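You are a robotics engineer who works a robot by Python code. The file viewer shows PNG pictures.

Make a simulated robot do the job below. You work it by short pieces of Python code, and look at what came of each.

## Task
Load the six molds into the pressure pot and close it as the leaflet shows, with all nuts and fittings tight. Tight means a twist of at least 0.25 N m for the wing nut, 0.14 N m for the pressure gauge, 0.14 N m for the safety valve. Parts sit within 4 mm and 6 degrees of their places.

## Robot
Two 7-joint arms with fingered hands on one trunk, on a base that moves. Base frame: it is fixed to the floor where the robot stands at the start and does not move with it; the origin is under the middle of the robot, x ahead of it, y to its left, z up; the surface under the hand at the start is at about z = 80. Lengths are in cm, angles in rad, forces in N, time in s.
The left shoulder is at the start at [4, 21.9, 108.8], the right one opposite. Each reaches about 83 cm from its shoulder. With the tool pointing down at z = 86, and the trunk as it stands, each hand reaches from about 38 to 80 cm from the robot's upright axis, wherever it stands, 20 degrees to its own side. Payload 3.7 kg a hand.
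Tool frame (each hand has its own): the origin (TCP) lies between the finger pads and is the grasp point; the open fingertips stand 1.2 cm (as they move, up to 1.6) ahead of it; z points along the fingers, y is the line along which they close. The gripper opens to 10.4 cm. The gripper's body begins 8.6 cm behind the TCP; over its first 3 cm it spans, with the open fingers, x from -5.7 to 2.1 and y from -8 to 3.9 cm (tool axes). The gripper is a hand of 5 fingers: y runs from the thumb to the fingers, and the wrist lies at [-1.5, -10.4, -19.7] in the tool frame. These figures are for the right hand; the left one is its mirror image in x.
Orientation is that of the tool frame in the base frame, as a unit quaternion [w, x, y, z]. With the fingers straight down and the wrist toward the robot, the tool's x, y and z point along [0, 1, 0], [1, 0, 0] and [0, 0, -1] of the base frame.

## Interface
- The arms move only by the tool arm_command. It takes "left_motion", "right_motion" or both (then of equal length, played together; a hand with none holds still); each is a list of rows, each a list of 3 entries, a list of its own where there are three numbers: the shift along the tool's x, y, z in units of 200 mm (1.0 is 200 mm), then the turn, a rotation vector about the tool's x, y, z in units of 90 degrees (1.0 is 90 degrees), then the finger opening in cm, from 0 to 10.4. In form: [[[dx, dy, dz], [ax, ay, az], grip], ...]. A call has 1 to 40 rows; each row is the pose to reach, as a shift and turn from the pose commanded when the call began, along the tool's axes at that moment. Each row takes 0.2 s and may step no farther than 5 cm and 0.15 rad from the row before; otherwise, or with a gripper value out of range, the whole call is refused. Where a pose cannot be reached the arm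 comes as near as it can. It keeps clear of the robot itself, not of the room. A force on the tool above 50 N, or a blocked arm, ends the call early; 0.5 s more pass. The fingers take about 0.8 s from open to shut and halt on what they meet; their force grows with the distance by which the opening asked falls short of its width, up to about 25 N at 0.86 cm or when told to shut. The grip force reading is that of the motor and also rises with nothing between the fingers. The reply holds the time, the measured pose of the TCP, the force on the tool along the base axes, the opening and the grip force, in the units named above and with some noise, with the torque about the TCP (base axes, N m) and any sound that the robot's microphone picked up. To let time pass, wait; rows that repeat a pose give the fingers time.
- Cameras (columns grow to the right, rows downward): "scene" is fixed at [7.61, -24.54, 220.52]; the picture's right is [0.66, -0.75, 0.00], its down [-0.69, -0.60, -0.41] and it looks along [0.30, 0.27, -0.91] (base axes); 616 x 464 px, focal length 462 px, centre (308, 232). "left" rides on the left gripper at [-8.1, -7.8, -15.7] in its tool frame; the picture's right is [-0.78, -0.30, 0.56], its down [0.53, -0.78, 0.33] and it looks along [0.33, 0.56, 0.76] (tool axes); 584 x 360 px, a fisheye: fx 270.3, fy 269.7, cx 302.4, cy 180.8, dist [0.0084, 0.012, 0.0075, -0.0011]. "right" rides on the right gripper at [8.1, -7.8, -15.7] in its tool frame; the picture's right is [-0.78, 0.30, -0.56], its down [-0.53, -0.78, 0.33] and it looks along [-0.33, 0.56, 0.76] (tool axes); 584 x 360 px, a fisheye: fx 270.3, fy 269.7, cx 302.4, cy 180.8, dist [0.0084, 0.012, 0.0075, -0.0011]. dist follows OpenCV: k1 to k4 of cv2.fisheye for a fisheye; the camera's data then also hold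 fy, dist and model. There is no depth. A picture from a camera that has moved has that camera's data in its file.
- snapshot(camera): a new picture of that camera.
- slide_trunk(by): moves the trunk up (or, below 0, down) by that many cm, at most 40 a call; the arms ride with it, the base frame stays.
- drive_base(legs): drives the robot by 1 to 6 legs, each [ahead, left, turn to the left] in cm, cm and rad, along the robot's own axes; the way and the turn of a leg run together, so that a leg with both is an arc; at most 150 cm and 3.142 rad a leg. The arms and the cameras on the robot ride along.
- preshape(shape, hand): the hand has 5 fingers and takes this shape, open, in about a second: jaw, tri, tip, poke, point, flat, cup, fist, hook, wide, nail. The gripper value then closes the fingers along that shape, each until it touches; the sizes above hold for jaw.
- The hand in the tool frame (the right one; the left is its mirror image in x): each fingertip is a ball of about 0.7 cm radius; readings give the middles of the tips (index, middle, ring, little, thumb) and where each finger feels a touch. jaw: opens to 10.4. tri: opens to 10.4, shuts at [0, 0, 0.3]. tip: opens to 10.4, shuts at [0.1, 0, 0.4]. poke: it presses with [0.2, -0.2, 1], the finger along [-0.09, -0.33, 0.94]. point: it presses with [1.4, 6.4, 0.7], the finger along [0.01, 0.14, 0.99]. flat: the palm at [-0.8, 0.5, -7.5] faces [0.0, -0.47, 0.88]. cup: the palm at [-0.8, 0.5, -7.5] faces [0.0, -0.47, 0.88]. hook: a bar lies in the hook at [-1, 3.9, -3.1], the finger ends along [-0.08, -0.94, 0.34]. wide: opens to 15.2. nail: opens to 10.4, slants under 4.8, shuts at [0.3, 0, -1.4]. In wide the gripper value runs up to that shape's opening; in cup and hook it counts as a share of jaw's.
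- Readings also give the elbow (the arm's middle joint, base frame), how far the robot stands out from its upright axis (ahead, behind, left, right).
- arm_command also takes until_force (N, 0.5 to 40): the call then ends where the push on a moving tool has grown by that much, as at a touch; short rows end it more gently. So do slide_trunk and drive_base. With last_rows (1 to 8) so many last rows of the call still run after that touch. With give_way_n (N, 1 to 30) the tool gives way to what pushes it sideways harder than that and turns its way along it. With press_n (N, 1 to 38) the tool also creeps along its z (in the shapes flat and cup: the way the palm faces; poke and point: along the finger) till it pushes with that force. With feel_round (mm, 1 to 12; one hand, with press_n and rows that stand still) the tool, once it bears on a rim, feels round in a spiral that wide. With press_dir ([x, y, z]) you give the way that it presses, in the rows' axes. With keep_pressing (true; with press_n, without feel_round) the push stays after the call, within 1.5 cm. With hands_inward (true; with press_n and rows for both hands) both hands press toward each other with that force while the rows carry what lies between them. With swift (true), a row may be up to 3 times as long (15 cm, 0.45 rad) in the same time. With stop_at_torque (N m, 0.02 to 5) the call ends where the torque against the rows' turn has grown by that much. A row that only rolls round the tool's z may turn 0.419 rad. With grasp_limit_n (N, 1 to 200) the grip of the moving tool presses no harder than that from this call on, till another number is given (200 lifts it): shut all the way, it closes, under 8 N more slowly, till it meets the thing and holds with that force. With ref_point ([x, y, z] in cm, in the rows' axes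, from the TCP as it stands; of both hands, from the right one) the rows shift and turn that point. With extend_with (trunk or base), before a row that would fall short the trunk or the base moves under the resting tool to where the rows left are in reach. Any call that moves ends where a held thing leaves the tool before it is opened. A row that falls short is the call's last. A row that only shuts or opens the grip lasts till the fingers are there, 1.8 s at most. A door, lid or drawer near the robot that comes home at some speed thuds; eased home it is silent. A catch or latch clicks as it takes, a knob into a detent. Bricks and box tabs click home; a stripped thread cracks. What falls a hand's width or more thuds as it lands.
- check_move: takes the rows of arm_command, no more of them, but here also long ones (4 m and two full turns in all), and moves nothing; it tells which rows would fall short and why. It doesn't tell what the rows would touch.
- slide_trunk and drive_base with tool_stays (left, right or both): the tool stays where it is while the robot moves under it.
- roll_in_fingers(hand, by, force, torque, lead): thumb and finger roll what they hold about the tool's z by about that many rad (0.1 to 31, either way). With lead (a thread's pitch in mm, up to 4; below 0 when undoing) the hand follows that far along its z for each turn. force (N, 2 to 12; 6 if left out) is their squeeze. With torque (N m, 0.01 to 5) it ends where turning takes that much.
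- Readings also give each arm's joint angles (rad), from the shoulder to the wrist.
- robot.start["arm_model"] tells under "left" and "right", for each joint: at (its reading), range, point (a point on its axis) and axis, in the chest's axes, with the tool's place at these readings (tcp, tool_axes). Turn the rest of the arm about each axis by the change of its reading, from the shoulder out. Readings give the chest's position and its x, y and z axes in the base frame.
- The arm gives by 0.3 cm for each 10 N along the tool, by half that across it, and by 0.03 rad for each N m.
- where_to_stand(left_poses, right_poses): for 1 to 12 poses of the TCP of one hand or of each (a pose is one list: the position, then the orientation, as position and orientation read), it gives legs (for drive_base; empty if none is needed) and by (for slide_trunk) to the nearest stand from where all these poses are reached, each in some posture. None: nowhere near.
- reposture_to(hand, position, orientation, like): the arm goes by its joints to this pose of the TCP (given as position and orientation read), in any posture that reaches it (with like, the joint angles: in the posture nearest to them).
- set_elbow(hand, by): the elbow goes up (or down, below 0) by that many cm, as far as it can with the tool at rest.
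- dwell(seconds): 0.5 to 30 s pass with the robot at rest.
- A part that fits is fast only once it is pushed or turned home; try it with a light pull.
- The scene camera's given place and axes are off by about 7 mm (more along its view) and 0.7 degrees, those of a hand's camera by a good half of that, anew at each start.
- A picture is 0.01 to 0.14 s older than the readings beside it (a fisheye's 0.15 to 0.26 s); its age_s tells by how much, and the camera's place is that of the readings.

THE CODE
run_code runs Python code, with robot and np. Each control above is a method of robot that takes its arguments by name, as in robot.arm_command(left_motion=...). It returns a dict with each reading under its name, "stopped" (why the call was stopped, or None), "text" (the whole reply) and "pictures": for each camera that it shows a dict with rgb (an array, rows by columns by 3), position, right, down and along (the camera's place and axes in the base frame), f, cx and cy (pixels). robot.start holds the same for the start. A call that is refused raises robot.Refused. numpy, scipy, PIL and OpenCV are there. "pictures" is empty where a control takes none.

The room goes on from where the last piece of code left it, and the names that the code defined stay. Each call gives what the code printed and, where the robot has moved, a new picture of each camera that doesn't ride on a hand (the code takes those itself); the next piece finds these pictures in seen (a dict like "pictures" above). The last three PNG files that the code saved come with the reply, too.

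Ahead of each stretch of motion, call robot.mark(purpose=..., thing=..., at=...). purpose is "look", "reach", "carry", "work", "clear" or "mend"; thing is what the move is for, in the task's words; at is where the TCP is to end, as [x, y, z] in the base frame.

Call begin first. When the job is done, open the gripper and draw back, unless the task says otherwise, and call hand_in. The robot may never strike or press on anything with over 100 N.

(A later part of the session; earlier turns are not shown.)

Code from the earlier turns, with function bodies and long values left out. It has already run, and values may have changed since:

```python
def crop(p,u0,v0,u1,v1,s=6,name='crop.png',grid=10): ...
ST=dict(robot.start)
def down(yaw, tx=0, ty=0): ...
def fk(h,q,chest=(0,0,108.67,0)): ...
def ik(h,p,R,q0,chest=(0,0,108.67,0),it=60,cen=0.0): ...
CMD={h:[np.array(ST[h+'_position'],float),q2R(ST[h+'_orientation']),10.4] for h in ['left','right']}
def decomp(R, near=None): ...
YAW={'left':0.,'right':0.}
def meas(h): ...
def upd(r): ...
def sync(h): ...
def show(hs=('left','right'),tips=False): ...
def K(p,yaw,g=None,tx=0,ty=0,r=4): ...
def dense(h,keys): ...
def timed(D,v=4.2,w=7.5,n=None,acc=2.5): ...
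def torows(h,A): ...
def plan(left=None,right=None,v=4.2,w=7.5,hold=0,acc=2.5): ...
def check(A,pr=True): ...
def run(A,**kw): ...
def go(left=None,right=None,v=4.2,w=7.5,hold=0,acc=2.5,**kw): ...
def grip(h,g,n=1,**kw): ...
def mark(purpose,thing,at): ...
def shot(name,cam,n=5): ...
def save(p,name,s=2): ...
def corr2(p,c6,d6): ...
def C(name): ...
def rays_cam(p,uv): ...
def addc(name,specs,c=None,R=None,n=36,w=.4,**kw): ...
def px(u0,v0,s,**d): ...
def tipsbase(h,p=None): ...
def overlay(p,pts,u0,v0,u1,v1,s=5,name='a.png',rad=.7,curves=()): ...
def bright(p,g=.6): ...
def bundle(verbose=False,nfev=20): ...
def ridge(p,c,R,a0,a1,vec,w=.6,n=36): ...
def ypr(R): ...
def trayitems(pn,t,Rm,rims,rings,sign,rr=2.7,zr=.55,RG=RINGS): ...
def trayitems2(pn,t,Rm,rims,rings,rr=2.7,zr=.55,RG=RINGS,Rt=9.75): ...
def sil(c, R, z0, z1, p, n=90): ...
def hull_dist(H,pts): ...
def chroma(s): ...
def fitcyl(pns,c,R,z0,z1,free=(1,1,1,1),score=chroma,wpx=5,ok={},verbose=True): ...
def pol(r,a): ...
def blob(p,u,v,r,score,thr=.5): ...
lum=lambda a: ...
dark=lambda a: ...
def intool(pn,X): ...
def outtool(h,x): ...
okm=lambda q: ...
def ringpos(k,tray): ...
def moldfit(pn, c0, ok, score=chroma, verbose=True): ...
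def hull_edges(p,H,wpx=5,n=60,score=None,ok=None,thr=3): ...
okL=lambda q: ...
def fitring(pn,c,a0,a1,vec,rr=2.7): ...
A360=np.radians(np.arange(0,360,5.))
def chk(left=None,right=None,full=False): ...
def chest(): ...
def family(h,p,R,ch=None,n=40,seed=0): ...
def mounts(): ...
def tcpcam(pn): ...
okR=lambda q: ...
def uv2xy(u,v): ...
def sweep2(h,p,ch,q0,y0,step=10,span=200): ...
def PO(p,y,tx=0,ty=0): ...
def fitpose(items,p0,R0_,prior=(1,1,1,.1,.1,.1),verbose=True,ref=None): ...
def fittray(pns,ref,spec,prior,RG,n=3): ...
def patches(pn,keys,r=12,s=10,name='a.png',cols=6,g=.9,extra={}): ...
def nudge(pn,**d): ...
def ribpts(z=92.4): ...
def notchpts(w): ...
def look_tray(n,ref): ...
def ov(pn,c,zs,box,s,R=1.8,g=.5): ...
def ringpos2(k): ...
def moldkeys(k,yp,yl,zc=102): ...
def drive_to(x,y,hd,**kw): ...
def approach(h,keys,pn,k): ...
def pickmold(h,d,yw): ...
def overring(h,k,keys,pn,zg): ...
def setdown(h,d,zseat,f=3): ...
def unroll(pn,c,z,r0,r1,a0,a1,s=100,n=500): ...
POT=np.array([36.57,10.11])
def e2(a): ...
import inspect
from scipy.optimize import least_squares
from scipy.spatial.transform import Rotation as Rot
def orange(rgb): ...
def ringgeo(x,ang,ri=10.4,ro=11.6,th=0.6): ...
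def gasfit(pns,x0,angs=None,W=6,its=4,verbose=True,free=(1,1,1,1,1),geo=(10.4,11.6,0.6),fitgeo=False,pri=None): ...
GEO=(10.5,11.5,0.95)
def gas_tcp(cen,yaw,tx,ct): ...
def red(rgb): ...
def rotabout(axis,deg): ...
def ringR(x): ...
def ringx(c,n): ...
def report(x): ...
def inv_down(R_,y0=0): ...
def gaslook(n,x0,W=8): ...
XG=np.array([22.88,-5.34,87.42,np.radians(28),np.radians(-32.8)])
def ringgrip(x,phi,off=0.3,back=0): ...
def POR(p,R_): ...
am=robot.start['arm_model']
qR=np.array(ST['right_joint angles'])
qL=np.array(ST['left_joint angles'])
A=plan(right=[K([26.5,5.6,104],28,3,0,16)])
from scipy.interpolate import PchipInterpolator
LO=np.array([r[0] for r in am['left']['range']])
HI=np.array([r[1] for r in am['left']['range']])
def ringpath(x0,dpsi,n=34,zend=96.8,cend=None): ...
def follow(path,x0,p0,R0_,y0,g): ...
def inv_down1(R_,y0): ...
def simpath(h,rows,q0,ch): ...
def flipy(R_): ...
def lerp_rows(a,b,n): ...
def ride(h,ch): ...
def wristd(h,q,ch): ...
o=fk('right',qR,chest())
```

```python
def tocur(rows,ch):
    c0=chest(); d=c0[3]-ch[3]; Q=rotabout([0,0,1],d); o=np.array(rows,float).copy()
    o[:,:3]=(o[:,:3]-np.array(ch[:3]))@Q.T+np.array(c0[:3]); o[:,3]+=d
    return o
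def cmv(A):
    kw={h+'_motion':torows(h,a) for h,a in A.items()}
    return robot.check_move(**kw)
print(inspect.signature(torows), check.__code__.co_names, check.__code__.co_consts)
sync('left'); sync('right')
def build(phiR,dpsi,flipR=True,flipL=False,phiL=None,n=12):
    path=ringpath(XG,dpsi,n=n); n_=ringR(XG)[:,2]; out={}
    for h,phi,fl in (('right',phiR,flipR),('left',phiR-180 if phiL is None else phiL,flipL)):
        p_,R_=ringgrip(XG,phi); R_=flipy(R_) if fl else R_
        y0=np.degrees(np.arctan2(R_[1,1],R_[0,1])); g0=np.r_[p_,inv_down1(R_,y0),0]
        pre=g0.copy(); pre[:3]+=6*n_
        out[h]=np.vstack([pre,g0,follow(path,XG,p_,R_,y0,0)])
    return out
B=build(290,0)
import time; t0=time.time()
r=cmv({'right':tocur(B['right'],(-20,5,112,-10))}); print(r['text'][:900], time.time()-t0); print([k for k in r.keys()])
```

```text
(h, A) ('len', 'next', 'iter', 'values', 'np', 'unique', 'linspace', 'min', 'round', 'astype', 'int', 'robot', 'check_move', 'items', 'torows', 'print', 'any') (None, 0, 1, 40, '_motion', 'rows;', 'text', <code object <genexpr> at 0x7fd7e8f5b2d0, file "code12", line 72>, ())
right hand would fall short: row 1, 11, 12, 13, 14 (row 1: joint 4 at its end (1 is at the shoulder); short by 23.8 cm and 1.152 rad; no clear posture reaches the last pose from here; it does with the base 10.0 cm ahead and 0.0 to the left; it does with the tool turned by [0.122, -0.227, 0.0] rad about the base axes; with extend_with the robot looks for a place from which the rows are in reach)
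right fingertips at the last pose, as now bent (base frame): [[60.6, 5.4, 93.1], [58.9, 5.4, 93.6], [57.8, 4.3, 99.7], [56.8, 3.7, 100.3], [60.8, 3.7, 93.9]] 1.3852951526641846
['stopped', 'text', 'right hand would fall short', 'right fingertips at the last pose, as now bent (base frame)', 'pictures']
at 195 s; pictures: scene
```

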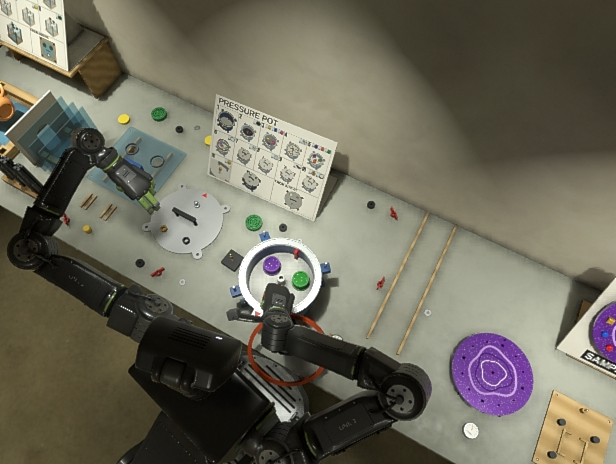

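```python
def bestfam(h,rows,ch,seeds):
    best=(-1,None,None)
    for q0 in seeds:
        q,e,er=ik(h,rows[0,:3],down(*rows[0,3:6]),np.array(q0,float),ch,it=80,cen=0.3)
        if e>0.2 or er>0.02: continue
        qs=[]; ok=True
        for r in rows:
            q,e,er=ik(h,r[:3],down(*r[3:6]),q,ch,it=25,cen=0.1)
            if e>0.3 or er>0.03: ok=False; break
            qs.append(q)
        if not ok: continue
        qs=np.array(qs); m=np.minimum(qs-LO,HI-qs).min(0)
        if m.min()>best[0]: best=(m.min(),m.argmin()+1,qs)
    return best
seedsR=[[1.5,0.9,-2.0,2.1,-2.5,1.2,-0.1],[1.0,0.5,-1.2,2.0,0.5,-1.2,2.5],[0.5,0.4,-0.5,2.0,0,-1.0,0.5],[1.2,0.7,-1.5,2.0,-2.0,1.5,0.5]]
seedsL=[[1.0,-0.1,-1.4,2.0,0.5,-1.8,-0.2],[1.5,1.2,-2.0,2.0,0,0.5,0],[0.3,0.5,0.3,2.0,1.4,-1.6,-1],[1.5,1.0,-1.5,2.0,2.0,-1.0,-1.5]]
t0=time.time()
for phiR in (280,300):
    B=build(phiR,0 if phiR==280 else -10,n=6)
    for ch in ((-15,3,118,0),(-15,3,118,-10),(-15,-3,118,0),(-15,-3,118,10),(-17,0,114,0),(-17,-6,116,10),(-15,-10,118,15),(-15,8,118,-10)):
        out=[]
        for h,sd in (('right',seedsR),('left',seedsL)):
            b=bestfam(h,B[h],ch,sd); out.append(f"{h} {b[0]:.2f} j{b[1]}"+('' if b[2] is None else f" {b[2][1].round(1).tolist()} {b[2][-1].round(1).tolist()}"))
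        print(phiR,ch,*out)
print(time.time()-t0)
```

```text
280 (-15, 3, 118, 0) right 0.03 j4 [1.4, 0.8, -2.1, 2.3, -2.8, 1.5, 0.2] [1.8, -0.1, -2.1, 1.1, -1.5, 1.7, -0.7] left 0.17 j4 [1.6, 0.2, -1.9, 2.3, 0.7, -1.5, 0.6] [1.4, 0.9, -1.4, 1.6, 1.9, -1.2, -0.8]
280 (-15, 3, 118, -10) right 0.06 j2 [0.2, 0.4, -0.7, 2.2, -0.0, -1.6, 2.2] [1.7, -0.3, -1.9, 0.8, 1.5, -1.8, 2.3] left 0.06 j4 [1.7, 0.3, -2.1, 2.4, 0.7, -1.5, 0.8] [1.5, 1.2, -1.5, 1.7, 2.0, -1.1, -0.8]
280 (-15, -3, 118, 0) right 0.08 j4 [1.5, 0.6, -2.2, 2.2, -2.6, 1.5, 0.4] [1.7, -0.3, -2.0, 0.8, -1.5, 1.8, -0.7] left -1.00 jNone
280 (-15, -3, 118, 10) right -1.00 jNone left 0.12 j4 [1.7, 0.3, -2.0, 2.3, 0.7, -1.3, 0.5] [1.4, 0.7, -1.4, 1.3, 2.0, -1.3, -1.0]
280 (-17, 0, 114, 0) right 0.04 j4 [1.5, 0.7, -2.0, 2.3, -2.6, 1.5, 0.2] [1.8, -0.2, -2.1, 0.8, -1.4, 1.8, -0.8] left 0.13 j4 [1.9, 0.3, -2.0, 2.4, 0.9, -1.3, 0.6] [1.5, 0.9, -1.4, 1.4, 2.0, -1.3, -0.9]
280 (-17, -6, 116, 10) right 0.02 j4 [1.5, 0.6, -2.1, 2.3, -2.5, 1.6, 0.5] [1.8, -0.2, -2.1, 0.8, -1.4, 1.8, -0.7] left 0.11 j4 [1.7, 0.4, -2.0, 2.3, 0.7, -1.2, 0.4] [1.5, 0.7, -1.4, 1.1, 2.0, -1.4, -1.1]
280 (-15, -10, 118, 15) right 0.02 j4 [1.5, 0.5, -2.2, 2.3, -2.5, 1.7, 0.7] [1.8, -0.2, -2.1, 0.9, -1.3, 1.8, -0.6] left 0.04 j4 [1.4, 0.6, -1.8, 2.4, 0.6, -1.3, 0.1] [1.4, 0.6, -1.3, 1.0, 2.0, -1.4, -1.2]
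280 (-15, 8, 118, -10) right 0.12 j6 [0.2, 0.6, -0.7, 2.2, 0.1, -1.5, 2.3] [1.8, -0.2, -2.0, 1.0, 1.5, -1.7, 2.3] left 0.20 j4 [1.7, 0.2, -2.0, 2.3, 0.8, -1.5, 0.8] [1.5, 1.1, -1.5, 1.8, 1.9, -1.0, -0.6]
300 (-15, 3, 118, 0) right -1.00 jNone left 0.06 j4 [1.7, -0.1, -2.2, 2.3, 0.6, -1.7, 1.3] [1.5, 1.0, -1.6, 1.7, 1.9, -1.0, -0.6]
300 (-15, 3, 118, -10) right 0.07 j2 [0.5, 0.6, -1.0, 2.2, -0.0, -1.5, 2.2] [1.7, -0.3, -1.9, 0.8, 1.3, -1.8, 2.1] left -1.00 jNone
300 (-15, -3, 118, 0) right 0.08 j4 [1.6, 0.5, -2.3, 2.2, -2.8, 1.5, 0.3] [1.7, -0.3, -2.0, 0.8, -1.6, 1.8, -0.9] left -1.00 jNone
300 (-15, -3, 118, 10) right -1.00 jNone left 0.04 j4 [1.6, 0.1, -2.2, 2.4, 0.4, -1.6, 1.1] [1.5, 0.8, -1.5, 1.5, 2.0, -1.1, -0.8]
300 (-17, 0, 114, 0) right 0.05 j4 [1.6, 0.7, -2.2, 2.3, -2.8, 1.5, 0.0] [1.8, -0.2, -2.0, 0.8, -1.6, 1.8, -1.0] left 0.03 j4 [1.8, 0.1, -2.2, 2.4, 0.6, -1.6, 1.3] [1.6, 1.0, -1.5, 1.6, 2.0, -1.1, -0.7]
300 (-17, -6, 116, 10) right 0.02 j4 [1.6, 0.6, -2.3, 2.3, -2.7, 1.6, 0.3] [1.8, -0.2, -2.1, 0.8, -1.5, 1.8, -0.9] left -1.00 jNone
300 (-15, -10, 118, 15) right 0.02 j4 [1.6, 0.5, -2.3, 2.3, -2.6, 1.7, 0.5] [1.8, -0.1, -2.1, 0.9, -1.5, 1.8, -0.7] left -1.00 jNone
300 (-15, 8, 118, -10) right 0.14 j6 [0.5, 0.8, -1.0, 2.2, 0.1, -1.3, 2.3] [1.7, -0.2, -1.9, 1.0, 1.4, -1.7, 2.2] left 0.08 j4 [1.7, -0.1, -2.2, 2.3, 0.7, -1.7, 1.5] [1.6, 1.1, -1.7, 1.9, 1.8, -0.9, -0.3]
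12.043260335922241
at 195 s; pictures: none, as the robot has not moved
```

```python
def ringpath1(x0,n=16,zT=100.3,fwd=2.5,dpsi=0):
    R0_=ringR(x0); n0=R0_[:,2]; tilt0=np.degrees(np.arccos(n0[2])); hz=np.cross([0,0,1],n0); hz/=np.linalg.norm(hz)
    up=np.cross(hz,n0); up*=np.sign(up[2]); T0=x0[:3]+11*up
    hd=up*[1,1,0]; hd/=np.linalg.norm(hd)
    S=[0,.3,.7,1]
    Ts=np.array([T0,T0+[0,0,2.3],T0+[0,0,5.2]+0.3*hd,np.r_[T0[:2],zT]+fwd*hd])
    tl=np.array([tilt0,tilt0-9,14,0]); ps=np.array([0,0,0,1])*dpsi
    f=PchipInterpolator(S,np.c_[Ts,tl,ps]); t=np.linspace(0,1,n+1)[1:]; t=0.4*t+0.6*(3*t*t-2*t**3)
    out=[]
    for v in f(t):
        Q=rotabout(hz,v[3]-tilt0); c=v[:3]-Q@(11*up); Q=rotabout([0,0,1],v[4])@Q
        out.append((c,Q))
    return out
def build1(phiR,flipR=True,n=4,back=6):
    path=ringpath1(XG,n=n); n_=ringR(XG)[:,2]; out={}
    for h,phi,fl in (('right',phiR,flipR),('left',phiR-180,False)):
        p_,R_=ringgrip(XG,phi); R_=flipy(R_) if fl else R_
        y0=np.degrees(np.arctan2(R_[1,1],R_[0,1])); g0=np.r_[p_,inv_down1(R_,y0),0]
        pre=g0.copy(); pre[:3]+=back*n_
        out[h]=np.vstack([pre,g0,follow(path,XG,p_,R_,y0,0)])
    return out
for phiR in (280,295):
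    B=build1(phiR); print(B['right'][-1].round(0),B['left'][-1].round(0))
    for ch in ((-24,0,110,0),(-24,0,114,0),(-24,5,112,-10),(-26,-5,110,5),(-26,2,108.5,-5),(-22,3,116,-5),(-28,0,108.5,0)):
        out=[]
        for h,sd in (('right',seedsR),('left',seedsL)):
            b=bestfam(h,B[h],ch,sd); out.append(f"{h} {b[0]:.2f} j{b[1]}"+('' if b[2] is None else f" {b[2][1].round(1).tolist()} {b[2][-1].round(1).tolist()}"))
        print(phiR,ch,*out)
```

```text
[ 24. -16. 100. -80.   0.   0.   0.] [ 21.   5. 100. -80.   0.   0.   0.]
280 (-24, 0, 110, 0) right 0.24 j6 [1.6, 0.7, -1.9, 2.1, -2.4, 1.4, 0.0] [2.2, 0.3, -2.1, 1.6, -1.4, 1.8, -0.7] left 0.33 j4 [1.9, 0.4, -1.9, 2.1, 1.0, -1.2, 0.3] [1.7, 0.7, -1.5, 1.8, 1.9, -1.1, -0.3]
280 (-24, 0, 114, 0) right 0.25 j6 [1.5, 0.7, -1.9, 2.0, -2.5, 1.4, 0.1] [2.1, 0.3, -2.1, 1.6, -1.4, 1.8, -0.6] left 0.32 j4 [1.8, 0.4, -1.9, 2.1, 0.9, -1.2, 0.3] [1.7, 0.7, -1.5, 1.8, 1.9, -1.1, -0.3]
280 (-24, 5, 112, -10) right 0.27 j6 [1.5, 0.6, -1.9, 1.9, -2.4, 1.3, -0.2] [2.1, 0.2, -2.1, 1.5, -1.5, 1.7, -0.8] left 0.32 j4 [1.9, 0.4, -2.0, 2.2, 1.0, -1.3, 0.5] [1.7, 0.8, -1.5, 1.9, 1.8, -1.1, -0.1]
280 (-26, -5, 110, 5) right 0.22 j6 [1.6, 0.7, -1.9, 2.0, -2.4, 1.5, 0.1] [2.2, 0.2, -2.2, 1.5, -1.3, 1.8, -0.7] left 0.36 j4 [1.9, 0.5, -1.9, 2.1, 1.0, -1.1, 0.1] [1.7, 0.6, -1.4, 1.6, 2.0, -1.2, -0.5]
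280 (-26, 2, 108.5, -5) right 0.24 j6 [1.6, 0.7, -1.9, 2.0, -2.3, 1.3, -0.1] [2.2, 0.2, -2.1, 1.4, -1.4, 1.8, -0.8] left 0.38 j4 [1.9, 0.5, -1.9, 2.1, 1.1, -1.2, 0.3] [1.7, 0.7, -1.5, 1.7, 1.9, -1.2, -0.3]
280 (-22, 3, 116, -5) right 0.27 j6 [1.4, 0.7, -2.0, 2.0, -2.6, 1.3, 0.0] [2.1, 0.3, -2.1, 1.7, -1.5, 1.7, -0.6] left 0.28 j4 [1.8, 0.4, -2.0, 2.2, 0.8, -1.3, 0.5] [1.6, 0.8, -1.5, 1.9, 1.8, -1.0, -0.2]
280 (-28, 0, 108.5, 0) right 0.22 j6 [1.6, 0.7, -1.9, 2.0, -2.3, 1.4, -0.1] [2.2, 0.2, -2.1, 1.4, -1.4, 1.8, -0.8] left 0.47 j4 [1.9, 0.4, -1.9, 2.0, 1.1, -1.1, 0.1] [1.7, 0.6, -1.4, 1.6, 2.0, -1.2, -0.4]
[ 27. -16. 100. -65.   0.   0.   0.] [ 18.   4. 100. -65.   0.   0.   0.]
295 (-24, 0, 110, 0) right 0.25 j4 [1.6, 0.7, -2.0, 2.1, -2.6, 1.4, -0.2] [2.1, 0.3, -2.0, 1.6, -1.5, 1.7, -0.9] left 0.21 j4 [1.8, 0.4, -1.9, 2.3, 0.7, -1.4, 0.7] [1.8, 0.7, -1.5, 2.0, 1.7, -1.1, 0.1]
295 (-24, 0, 114, 0) right 0.22 j5 [1.5, 0.7, -2.0, 2.0, -2.6, 1.3, -0.1] [2.1, 0.4, -2.0, 1.6, -1.6, 1.7, -0.9] left 0.21 j4 [1.6, 0.4, -1.9, 2.2, 0.6, -1.4, 0.7] [1.6, 0.7, -1.4, 2.0, 1.6, -1.1, 0.2]
295 (-24, 5, 112, -10) right 0.27 j5 [1.5, 0.6, -1.9, 1.9, -2.6, 1.2, -0.3] [2.0, 0.3, -2.0, 1.5, -1.7, 1.7, -1.1] left 0.23 j4 [1.8, 0.4, -2.0, 2.3, 0.7, -1.5, 0.9] [1.7, 0.8, -1.5, 2.1, 1.5, -1.1, 0.4]
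295 (-26, -5, 110, 5) right 0.27 j6 [1.6, 0.6, -2.0, 2.0, -2.5, 1.4, -0.1] [2.1, 0.3, -2.1, 1.5, -1.5, 1.7, -0.9] left 0.21 j4 [1.8, 0.5, -1.9, 2.2, 0.7, -1.2, 0.5] [1.7, 0.7, -1.5, 1.8, 1.8, -1.1, -0.1]
295 (-26, 2, 108.5, -5) right 0.30 j6 [1.6, 0.7, -1.9, 2.0, -2.5, 1.3, -0.3] [2.1, 0.3, -2.0, 1.4, -1.6, 1.7, -1.1] left 0.25 j4 [1.8, 0.4, -1.9, 2.2, 0.8, -1.4, 0.7] [1.8, 0.8, -1.5, 1.9, 1.7, -1.1, 0.2]
295 (-22, 3, 116, -5) right 0.14 j5 [1.5, 0.7, -2.0, 2.0, -2.7, 1.3, -0.1] [2.0, 0.4, -2.0, 1.7, -1.7, 1.7, -0.9] left 0.20 j4 [1.6, 0.3, -2.0, 2.3, 0.6, -1.5, 0.9] [1.6, 0.8, -1.5, 2.1, 1.5, -1.0, 0.4]
295 (-28, 0, 108.5, 0) right 0.28 j6 [1.6, 0.7, -1.9, 1.9, -2.5, 1.3, -0.3] [2.1, 0.3, -2.0, 1.4, -1.6, 1.7, -1.1] left 0.32 j4 [1.8, 0.4, -1.9, 2.2, 0.8, -1.3, 0.6] [1.8, 0.7, -1.5, 1.8, 1.8, -1.1, 0.0]
at 195 s; pictures: none, as the robot has not moved
```

```python
S1=(-24.18,0.34,108.51,-0.57)
B=build1(283,n=6,back=7)
print(B['right'][:2].round(1),B['left'][:2].round(1))
def short(r): 
    t=[l for l in r['text'].split('\n') if 'fingertips' not in l]; return ' | '.join(t)[:520]
wr=np.array([[16,-6,104,-10,5,20,3],[20,-16,99,-55,15,30,3]])
wl=np.array([[8,35,106,-80,5,10,3],[13,12,103,-78,15,30,3]])
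print(short(cmv({'right':tocur(np.vstack([wr,B['right']]),S1)})))
print(short(cmv({'left':tocur(np.vstack([wl,B['left']]),S1)})))
print(short(cmv({'right':tocur(np.vstack([wr,B['right']]),S1),'left':tocur(np.vstack([wl,B['left']]),S1)})))
```

```text
[[ 22.8 -18.2  88.9 -77.   19.9  38.3   0. ]
 [ 26.5 -15.1  83.8 -77.   19.9  38.3   0. ]] [[ 15.8   1.5  95.9 -77.   19.9  38.3   0. ]
 [ 19.5   4.6  90.8 -77.   19.9  38.3   0. ]]
every row is in reach
left hand would fall short: row 3, 4, 5, 6, 7 (row 3: joint 1, 2 at its end (1 is at the shoulder); short by 6.2 cm and 0.07 rad; another posture of the arm reaches the last pose; with extend_with the robot looks for a place from which the rows are in reach)
left hand would fall short: row 3, 4, 5, 6, 7 (row 3: joint 2 at its end (1 is at the shoulder); short by 6.4 cm and 0.087 rad; another posture of the arm reaches the last pose; with extend_with the robot looks for a place from which the rows are in reach)
at 195 s; pictures: scene
```

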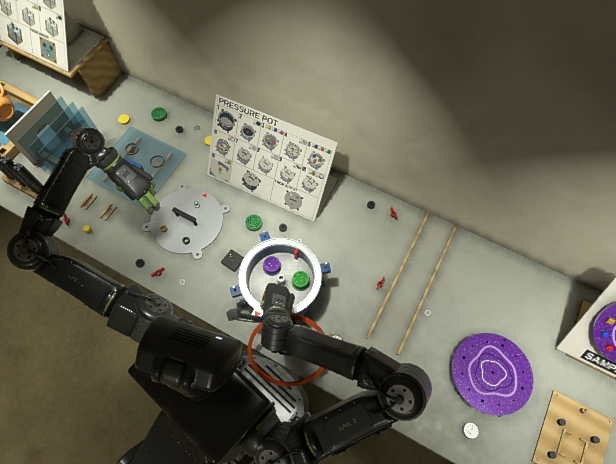

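```python
for wl in ([[16,42,106,-80,0,0,3],[22,22,106,-80,5,15,3],[17,8,102,-78,15,30,3]],
           [[14,45,108,-60,0,0,3],[24,25,108,-60,5,15,3],[18,8,102,-78,15,30,3]],
           [[14,40,104,-80,0,20,3],[20,20,104,-80,10,35,3],[16,8,101,-78,15,38,3]],
           [[10,40,104,-40,0,0,3],[18,22,104,-40,5,15,3],[17,8,102,-70,15,30,3]]):
    wl=np.array(wl,float)
    print(short(cmv({'left':tocur(np.vstack([wl,B['left']]),S1)}))[:200])
```

```text
left hand would fall short: row 4, 5, 6, 7, 8 (row 4: joint 1, 2 at its end (1 is at the shoulder); short by 6.2 cm and 0.122 rad; another posture of the arm reaches the last pose; with extend_with th
left hand would fall short: row 4, 5, 6, 7, 8 (row 4: joint 1, 2 at its end (1 is at the shoulder); short by 6.4 cm and 0.122 rad; another posture of the arm reaches the last pose; with extend_with th
left hand would fall short: row 4, 5, 6, 7 (row 4: the arm would meet the other arm; short by 3.9 cm and 0.035 rad; another posture of the arm reaches the last pose; with extend_with the robot looks f
left hand would fall short: row 4, 5, 6, 7, 8 (row 4: joint 1, 2 at its end (1 is at the shoulder); short by 7.4 cm and 0.175 rad; another posture of the arm reaches the last pose; with extend_with th
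at 195 s; pictures: scene
```

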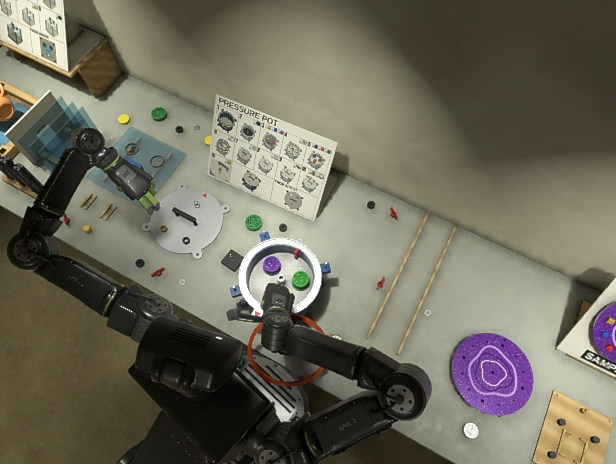

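```python
mark('mend','gasket',[2.5,5.6,100.5])
drive_to(-24,0.26,-0.57)
show(); print(chest())
ch=chest(); qL=np.array(ST['left_joint angles'])
tgt=np.array([12,20,106]); Rt=down(-78,10,25)
q1,e,er=ik('left',tgt,Rt,np.array([1.9,0.8,-1.8,2.1,1.4,-1.2,0.2]),ch,it=80,cen=0.2); print(q1,e,er)
for t in np.linspace(0,1,7): print(fk('left',qL+(q1-qL)*t,ch)[0].round(0))
s=shot('S51','scene'); xb=gasfit(['S51'],XG,geo=GEO,free=(1,1,0,0,0))
```

```text
t 197.4 stopped: None | base [-23.99, 0.21, -0.008] chest z 108.36
left p [ -0.08  50.13 105.99] ypt [-80.6  -0.2   0.2] cmd-p [0. 0. 0.] F [-0.1, -0.3, 0.0] T [-0.01, -0.02, 0.01] w 5.73 gf 0.1 q [ 0.81  1.98 -0.59  1.54  2.52 -1.83 -1.48] elb [-27.03, 51.61, 117.71]
right p [  2.52   5.67 100.44] ypt [28.4 -0.1 16.2] cmd-p [0. 0. 0.] F [0.3, 0.2, -0.1] T [0.03, -0.01, -0.02] w 0.03 gf 25.1 q [ 2.19  0.43 -1.62  2.41 -1.73  1.03 -1.36] elb [4.01, -33.29, 125.7]
(-24.12, 0.27, 108.36, np.float64(-0.4583662361046586))
[ 2.14  1.18 -1.49  2.27  1.86 -1.32 -0.31] 0.003581540971663826 5.814028372858977e-05
[  0.  50. 106.]
[  3.  47. 103.]
[  6.  42. 101.]
[  9.  36. 101.]
[ 11.  31. 102.]
[ 12.  25. 104.]
[ 12.  20. 106.]
gas [22.84 -5.25 87.42] tilt deg [ 28.  -32.8] geo [10.5  11.5   0.95] n {'S51': 180} med 0.18
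at 197 s; pictures: scene
```

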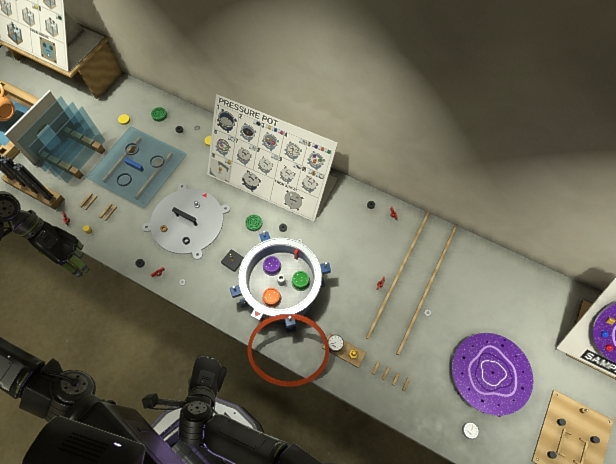

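```python
crop(s,225,220,385,400,6,'a.png')
pre=B['right'][0]
ks=[K([16,-6,104],-10,3.3,5,20,r=8),K([20.5,-17,97],-62,3.3,16,32,r=5),K(pre[:3],pre[3],3.3,pre[4],pre[5])]
print(chk(right=ks))
mark('mend','gasket',list(B['right'][1][:3]))
r=go(right=ks,grasp_limit_n=10)
show('right',True)
mark('mend','gasket',list(B['left'][1][:3]))
tgt=np.array([13,12,104]); Rt=down(-77,15,32)
q1,e,er=ik('left',tgt,Rt,np.array([2.0,0.8,-1.8,2.1,1.4,-1.2,0.2]),chest(),it=80,cen=0.2); print(q1,e,er)
for t in np.linspace(0,1,7): print(fk('left',qL+(q1-qL)*t,chest())[0].round(0))
```

```text
ok 18
t 202.1 stopped: None | base [-23.98, 0.21, -0.008] chest z 108.57
right p [ 22.99 -18.03  89.03] ypt [-76.9  19.9  38.3] cmd-p [-0.14 -0.17 -0.1 ] F [-0.8, -0.4, 0.3] T [0.0, 0.0, -0.02] w 1.28 gf 0.1 q [ 1.89  0.86 -2.04  2.3  -2.26  1.4  -0.02] elb [0.81, -44.91, 114.98]
  tips [[0.8, 0.27, -0.1], [-0.91, 0.06, -0.71], [-2.53, -0.79, -5.51], [-3.64, -0.79, -6.21], [0.1, 1.23, -0.82]]
  >> right joints allow a turn about the tool's z of: [6.109, -0.524]
[ 2.15  0.83 -1.57  2.34  1.58 -1.3   0.07] 0.0064337895918459105 0.00014036065581241115
[  0.  50. 106.]
[  4.  46. 101.]
[ 8. 40. 99.]
[12. 32. 99.]
[ 14.  25. 101.]
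[ 14.  18. 103.]
[ 13.  12. 104.]
at 202 s; pictures: scene, a.png
```

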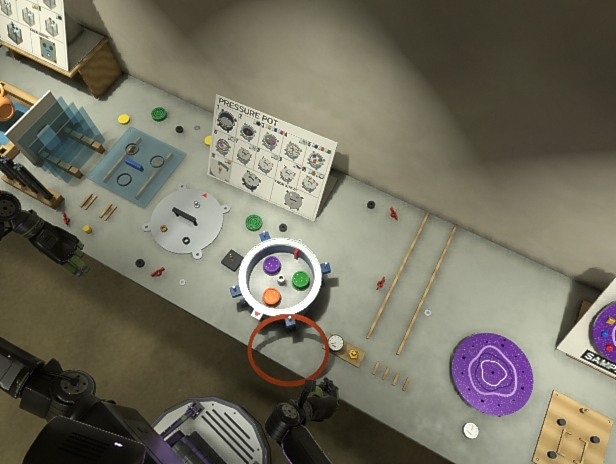

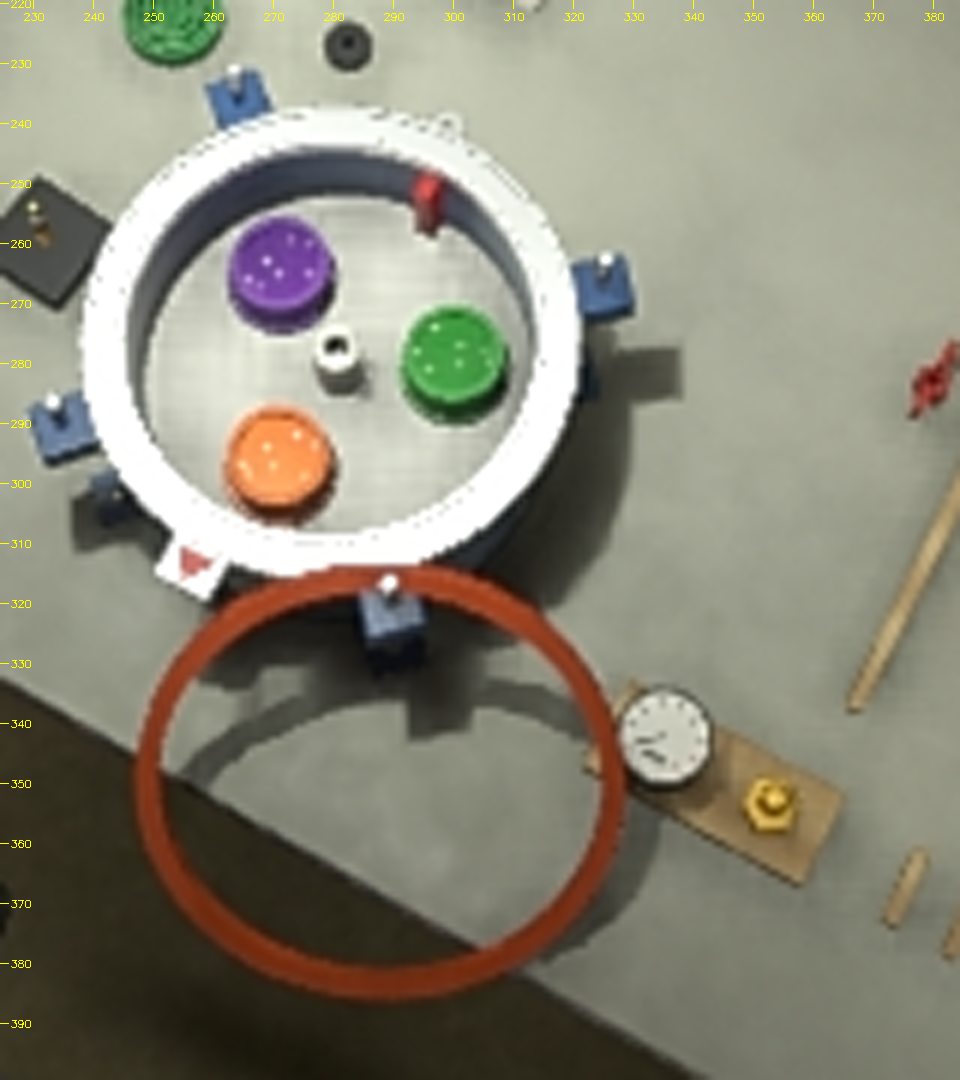

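```python
p=shot('R52','right'); crop(p,180,60,460,320,4,'a.png')
mark('mend','gasket',[23,-18,89])
upd(robot.preshape(shape='tri',hand='right'))
show('right',True)
p=shot('R53','right'); crop(p,180,60,460,320,4,'b.png')
```

```text
t 205.9 stopped: None | base [-23.98, 0.21, -0.008] chest z 108.57
right p [ 22.99 -18.07  88.98] ypt [-76.9  19.9  38.3] cmd-p [-0.14 -0.13 -0.05] F [-0.2, -0.6, 0.1] T [0.01, 0.0, 0.0] w 10.19 gf 0.1 q [ 1.89  0.86 -2.04  2.3  -2.26  1.4  -0.02] elb [0.81, -44.91, 114.98]
  tips [[0.9, 5.76, 0.31], [-0.77, 5.9, 0.35], [-2.53, -0.79, -5.51], [-3.64, -0.79, -6.21], [0.0, -5.88, 0.28]]
at 206 s; pictures: scene, a.png, b.png
```

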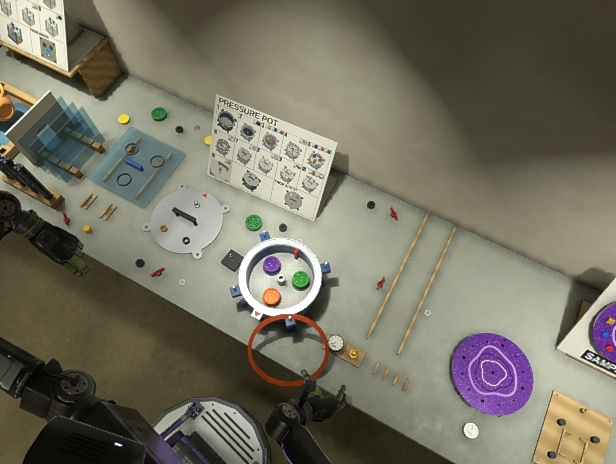

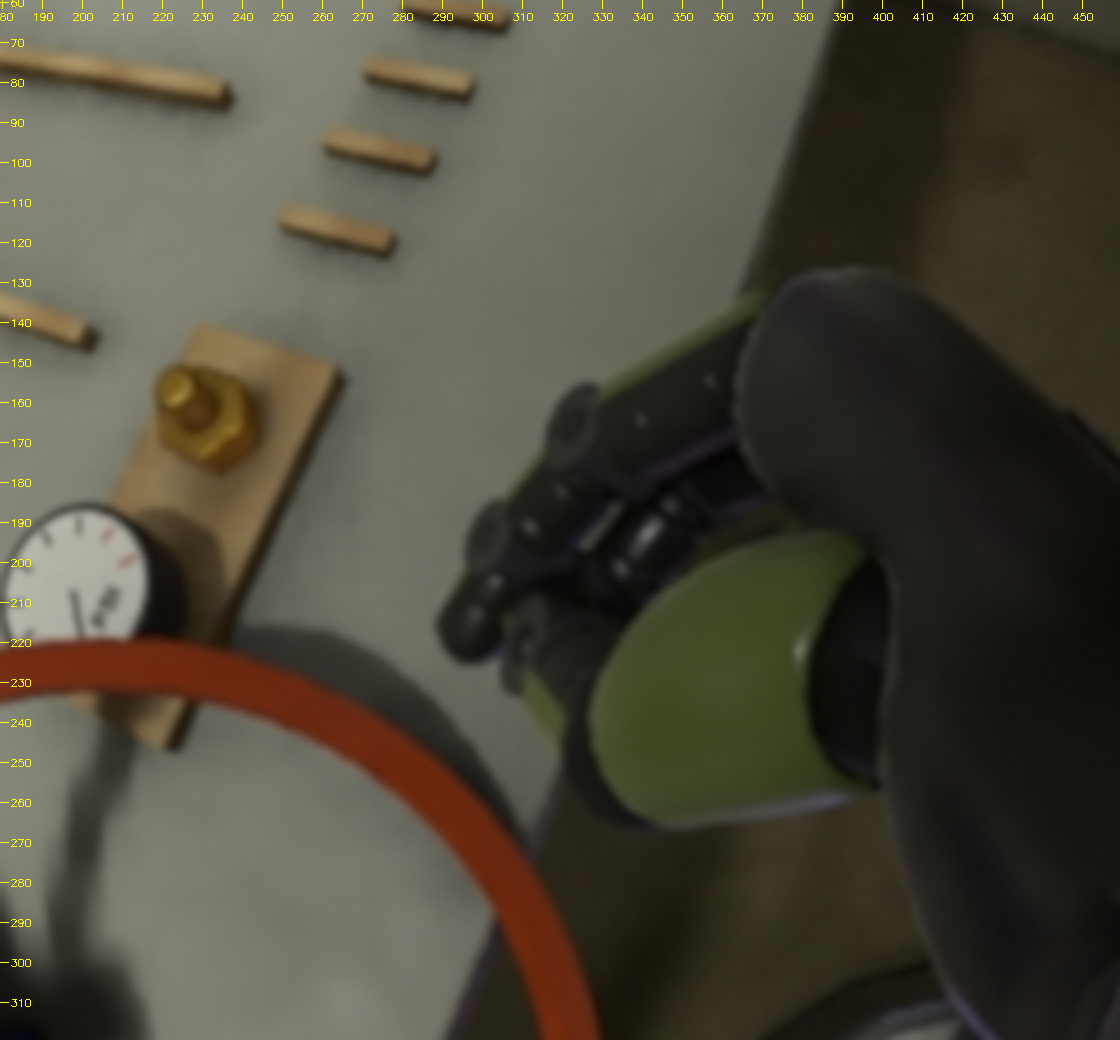

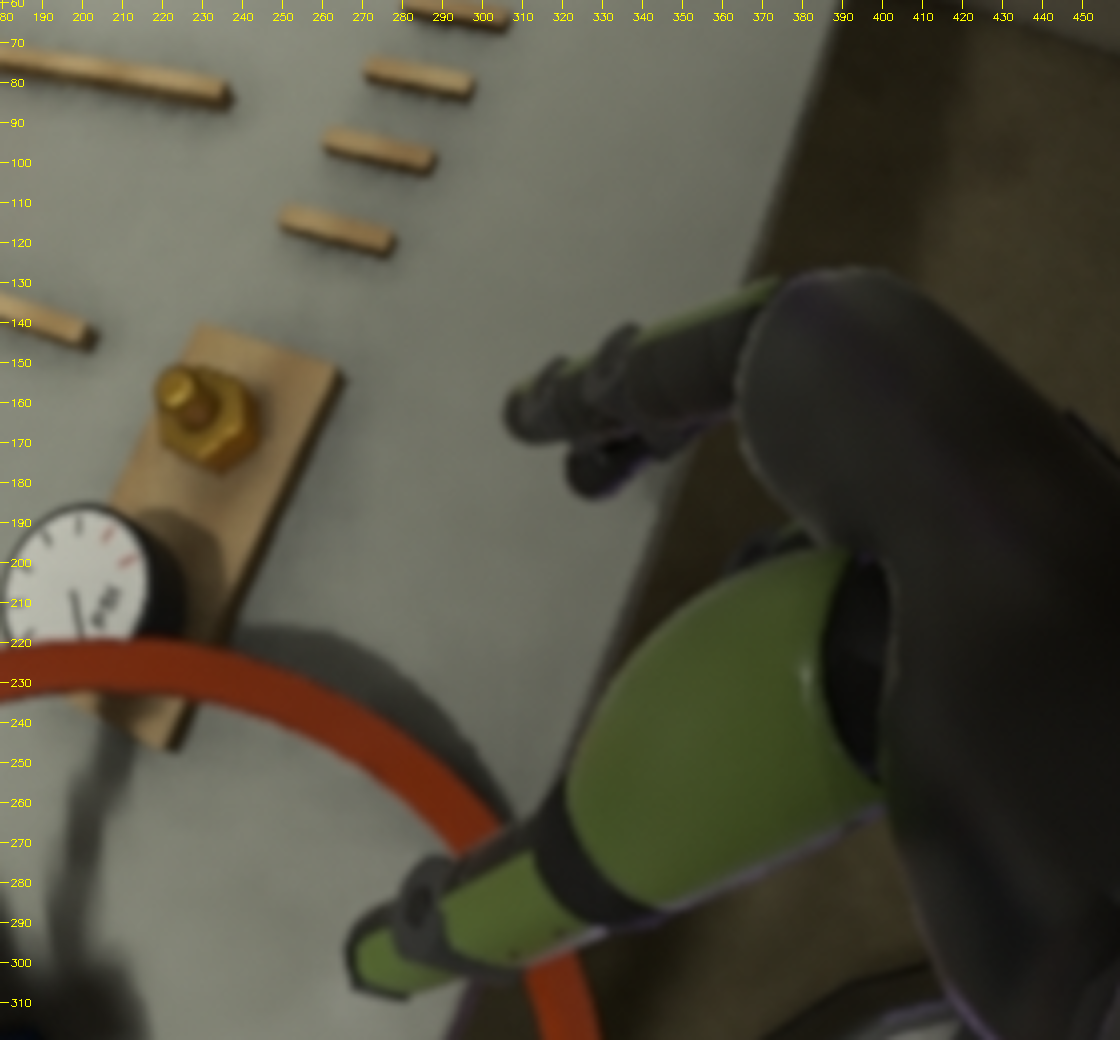

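```python
def repost(h,p,yaw,tx=0,ty=0,like=None):
    po=PO(p,yaw,tx,ty); kw={} if like is None else dict(like=[float(v) for v in like])
    upd(robot.reposture_to(hand=h,position=po[:3],orientation=po[3:],**kw)); YAW[h]=yaw; sync(h)
sync('right')
mark('mend','gasket',list(B['left'][1][:3]))
repost('left',tgt,-77,15,32,like=q1)
show(tips=True)
pl=shot('L53','left'); save(pl,'a.png',2)
print(short(cmv({'left':B['left'],'right':B['right']})))
print(CMD)
```

```text
t 209.6 stopped: None | base [-23.98, 0.21, -0.008] chest z 108.37
left p [ 12.81  11.86 104.03] ypt [-76.7  15.   32. ] cmd-p [0. 0. 0.] F [-0.4, -0.6, -1.0] T [0.05, -0.02, 0.0] w 5.73 gf 0.1 q [ 2.17  0.83 -1.57  2.34  1.59 -1.3   0.08] elb [-0.56, 43.98, 121.36]
  tips [[-0.82, 3.65, 0.45], [0.81, 3.61, 0.41], [2.5, -0.68, -5.66], [3.6, -0.82, -6.15], [0.01, -3.53, 0.31]]
right p [ 23.   -18.15  89.1 ] ypt [-76.9  19.9  38.3] cmd-p [-0.01  0.08 -0.12] F [-0.3, 0.7, 0.1] T [0.02, -0.03, 0.03] w 10.2 gf 0.1 q [ 1.9   0.86 -2.05  2.3  -2.26  1.4  -0.02] elb [0.81, -44.91, 114.98]
  tips [[0.8, 5.9, 0.32], [-0.91, 5.89, 0.42], [-2.53, -0.79, -5.51], [-3.64, -0.79, -6.21], [-0.03, -6.03, 0.25]]
every row is in reach
{'left': [array([ 12.81,  11.86, 104.03]), array([[ 0.84,  0.29,  0.45],
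       [ 0.13, -0.92,  0.36],
       [ 0.52, -0.25, -0.82]]), 5.7], 'right': [array([ 22.99, -18.07,  88.98]), array([[ 0.79,  0.32,  0.52],
       [ 0.07, -0.89,  0.45],
       [ 0.61, -0.32, -0.73]]), 3.3]}
at 210 s; pictures: scene, a.png
```

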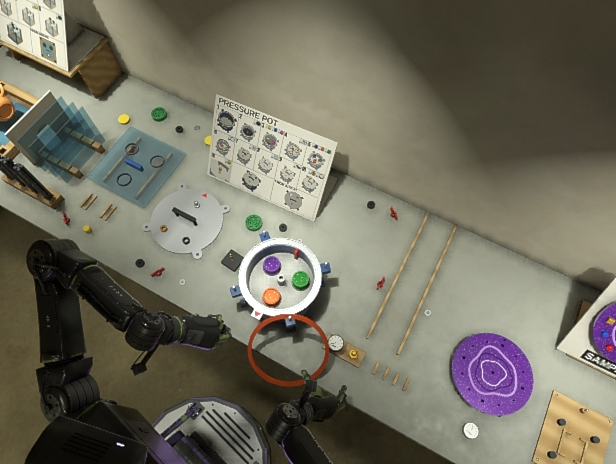

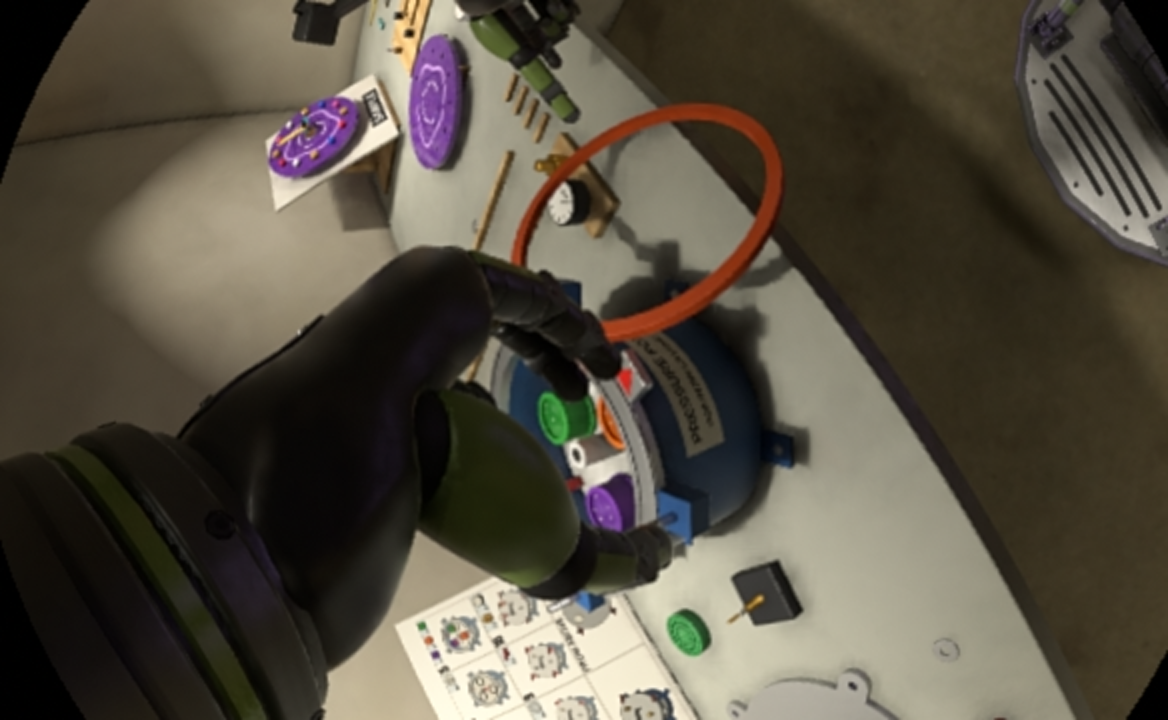

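```python
CMD['right'][2]=10.4
n_=ringR(XG)[:,2]
def Krow(r,g=None,d=(0,0,0),rad=4): return K(r[:3]+np.array(d),r[3],r[6] if g is None else g,r[4],r[5],r=rad)
gl,gr=B['left'][1],B['right'][1]
mark('mend','gasket',list(gr[:3]))
r=go(left=[Krow(gl,3.2,7*n_,3),Krow(gl,3.2,2.5*n_)],right=[Krow(gr,3.2,5.5*n_),Krow(gr,3.2,2.5*n_)],v=2.5,hold=2)
show(tips=True)
pl=shot('L54','left'); p=shot('R54','right'); s=shot('S54','scene')
xL=gasfit(['L54'],XG,geo=GEO); xR=gasfit(['R54'],XG,geo=GEO); xb=gasfit(['L54','R54','L53','R53','S51'],XG,geo=GEO)
G=ringgeo(xb,A360,*GEO)
overlay(pl,[gl[:3]],160,40,460,320,4,'a.png',curves=[G[:,i] for i in range(4)])
overlay(p,[gr[:3]],140,80,440,360,4,'b.png',curves=[G[:,i] for i in range(4)])
```

```text
t 213.0 stopped: None | base [-23.98, 0.21, -0.008] chest z 108.67
left p [18.23  3.66 92.41] ypt [-77.4  20.   38.3] cmd-p [-0.08 -0.2   0.18] F [0.1, 0.3, -0.4] T [-0.02, 0.06, 0.02] w 3.24 gf 0.0 q [ 1.95  0.4  -1.84  2.2   1.07 -1.26  0.38] elb [8.26, 32.78, 119.23]
  tips [[-0.86, 2.32, 0.43], [0.81, 2.35, 0.43], [2.5, -0.68, -5.66], [3.68, -0.77, -6.19], [-0.09, -2.43, 0.31]]
right p [ 25.22 -16.15  85.66] ypt [-76.9  20.   38.3] cmd-p [-0.03 -0.05 -0.01] F [-0.7, -0.8, 0.7] T [-0.01, 0.02, -0.01] w 3.15 gf 0.0 q [ 1.79  0.75 -2.05  2.19 -2.33  1.37  0.03] elb [3.75, -42.12, 113.05]
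  tips [[0.86, 2.37, 0.4], [-0.85, 2.26, 0.4], [-2.53, -0.79, -5.51], [-3.59, -0.77, -6.21], [-0.04, -2.45, 0.36]]
  >> left_mean force: [0.04, -0.06, 0.0]
  >> right_mean force: [-0.18, -0.04, 0.01]
  >> left joints allow a turn about the tool's z of: [2.269, -2.094]
  >> right joints allow a turn about the tool's z of: [6.283, -0.524]
gas [22.87 -5.35 87.32] tilt deg [ 27.35 -32.18] geo [10.5  11.5   0.95] n {'L54': 113} med 0.37
gas [22.62 -5.37 87.52] tilt deg [ 27.97 -32.8 ] geo [10.5  11.5   0.95] n {'R54': 78} med 0.41
gas [22.78 -5.29 87.4 ] tilt deg [ 27.45 -32.08] geo [10.5  11.5   0.95] n {'L54': 113, 'R54': 78, 'L53': 145, 'R53': 86, 'S51': 180} med 0.34
at 213 s; pictures: scene, a.png, b.png
```

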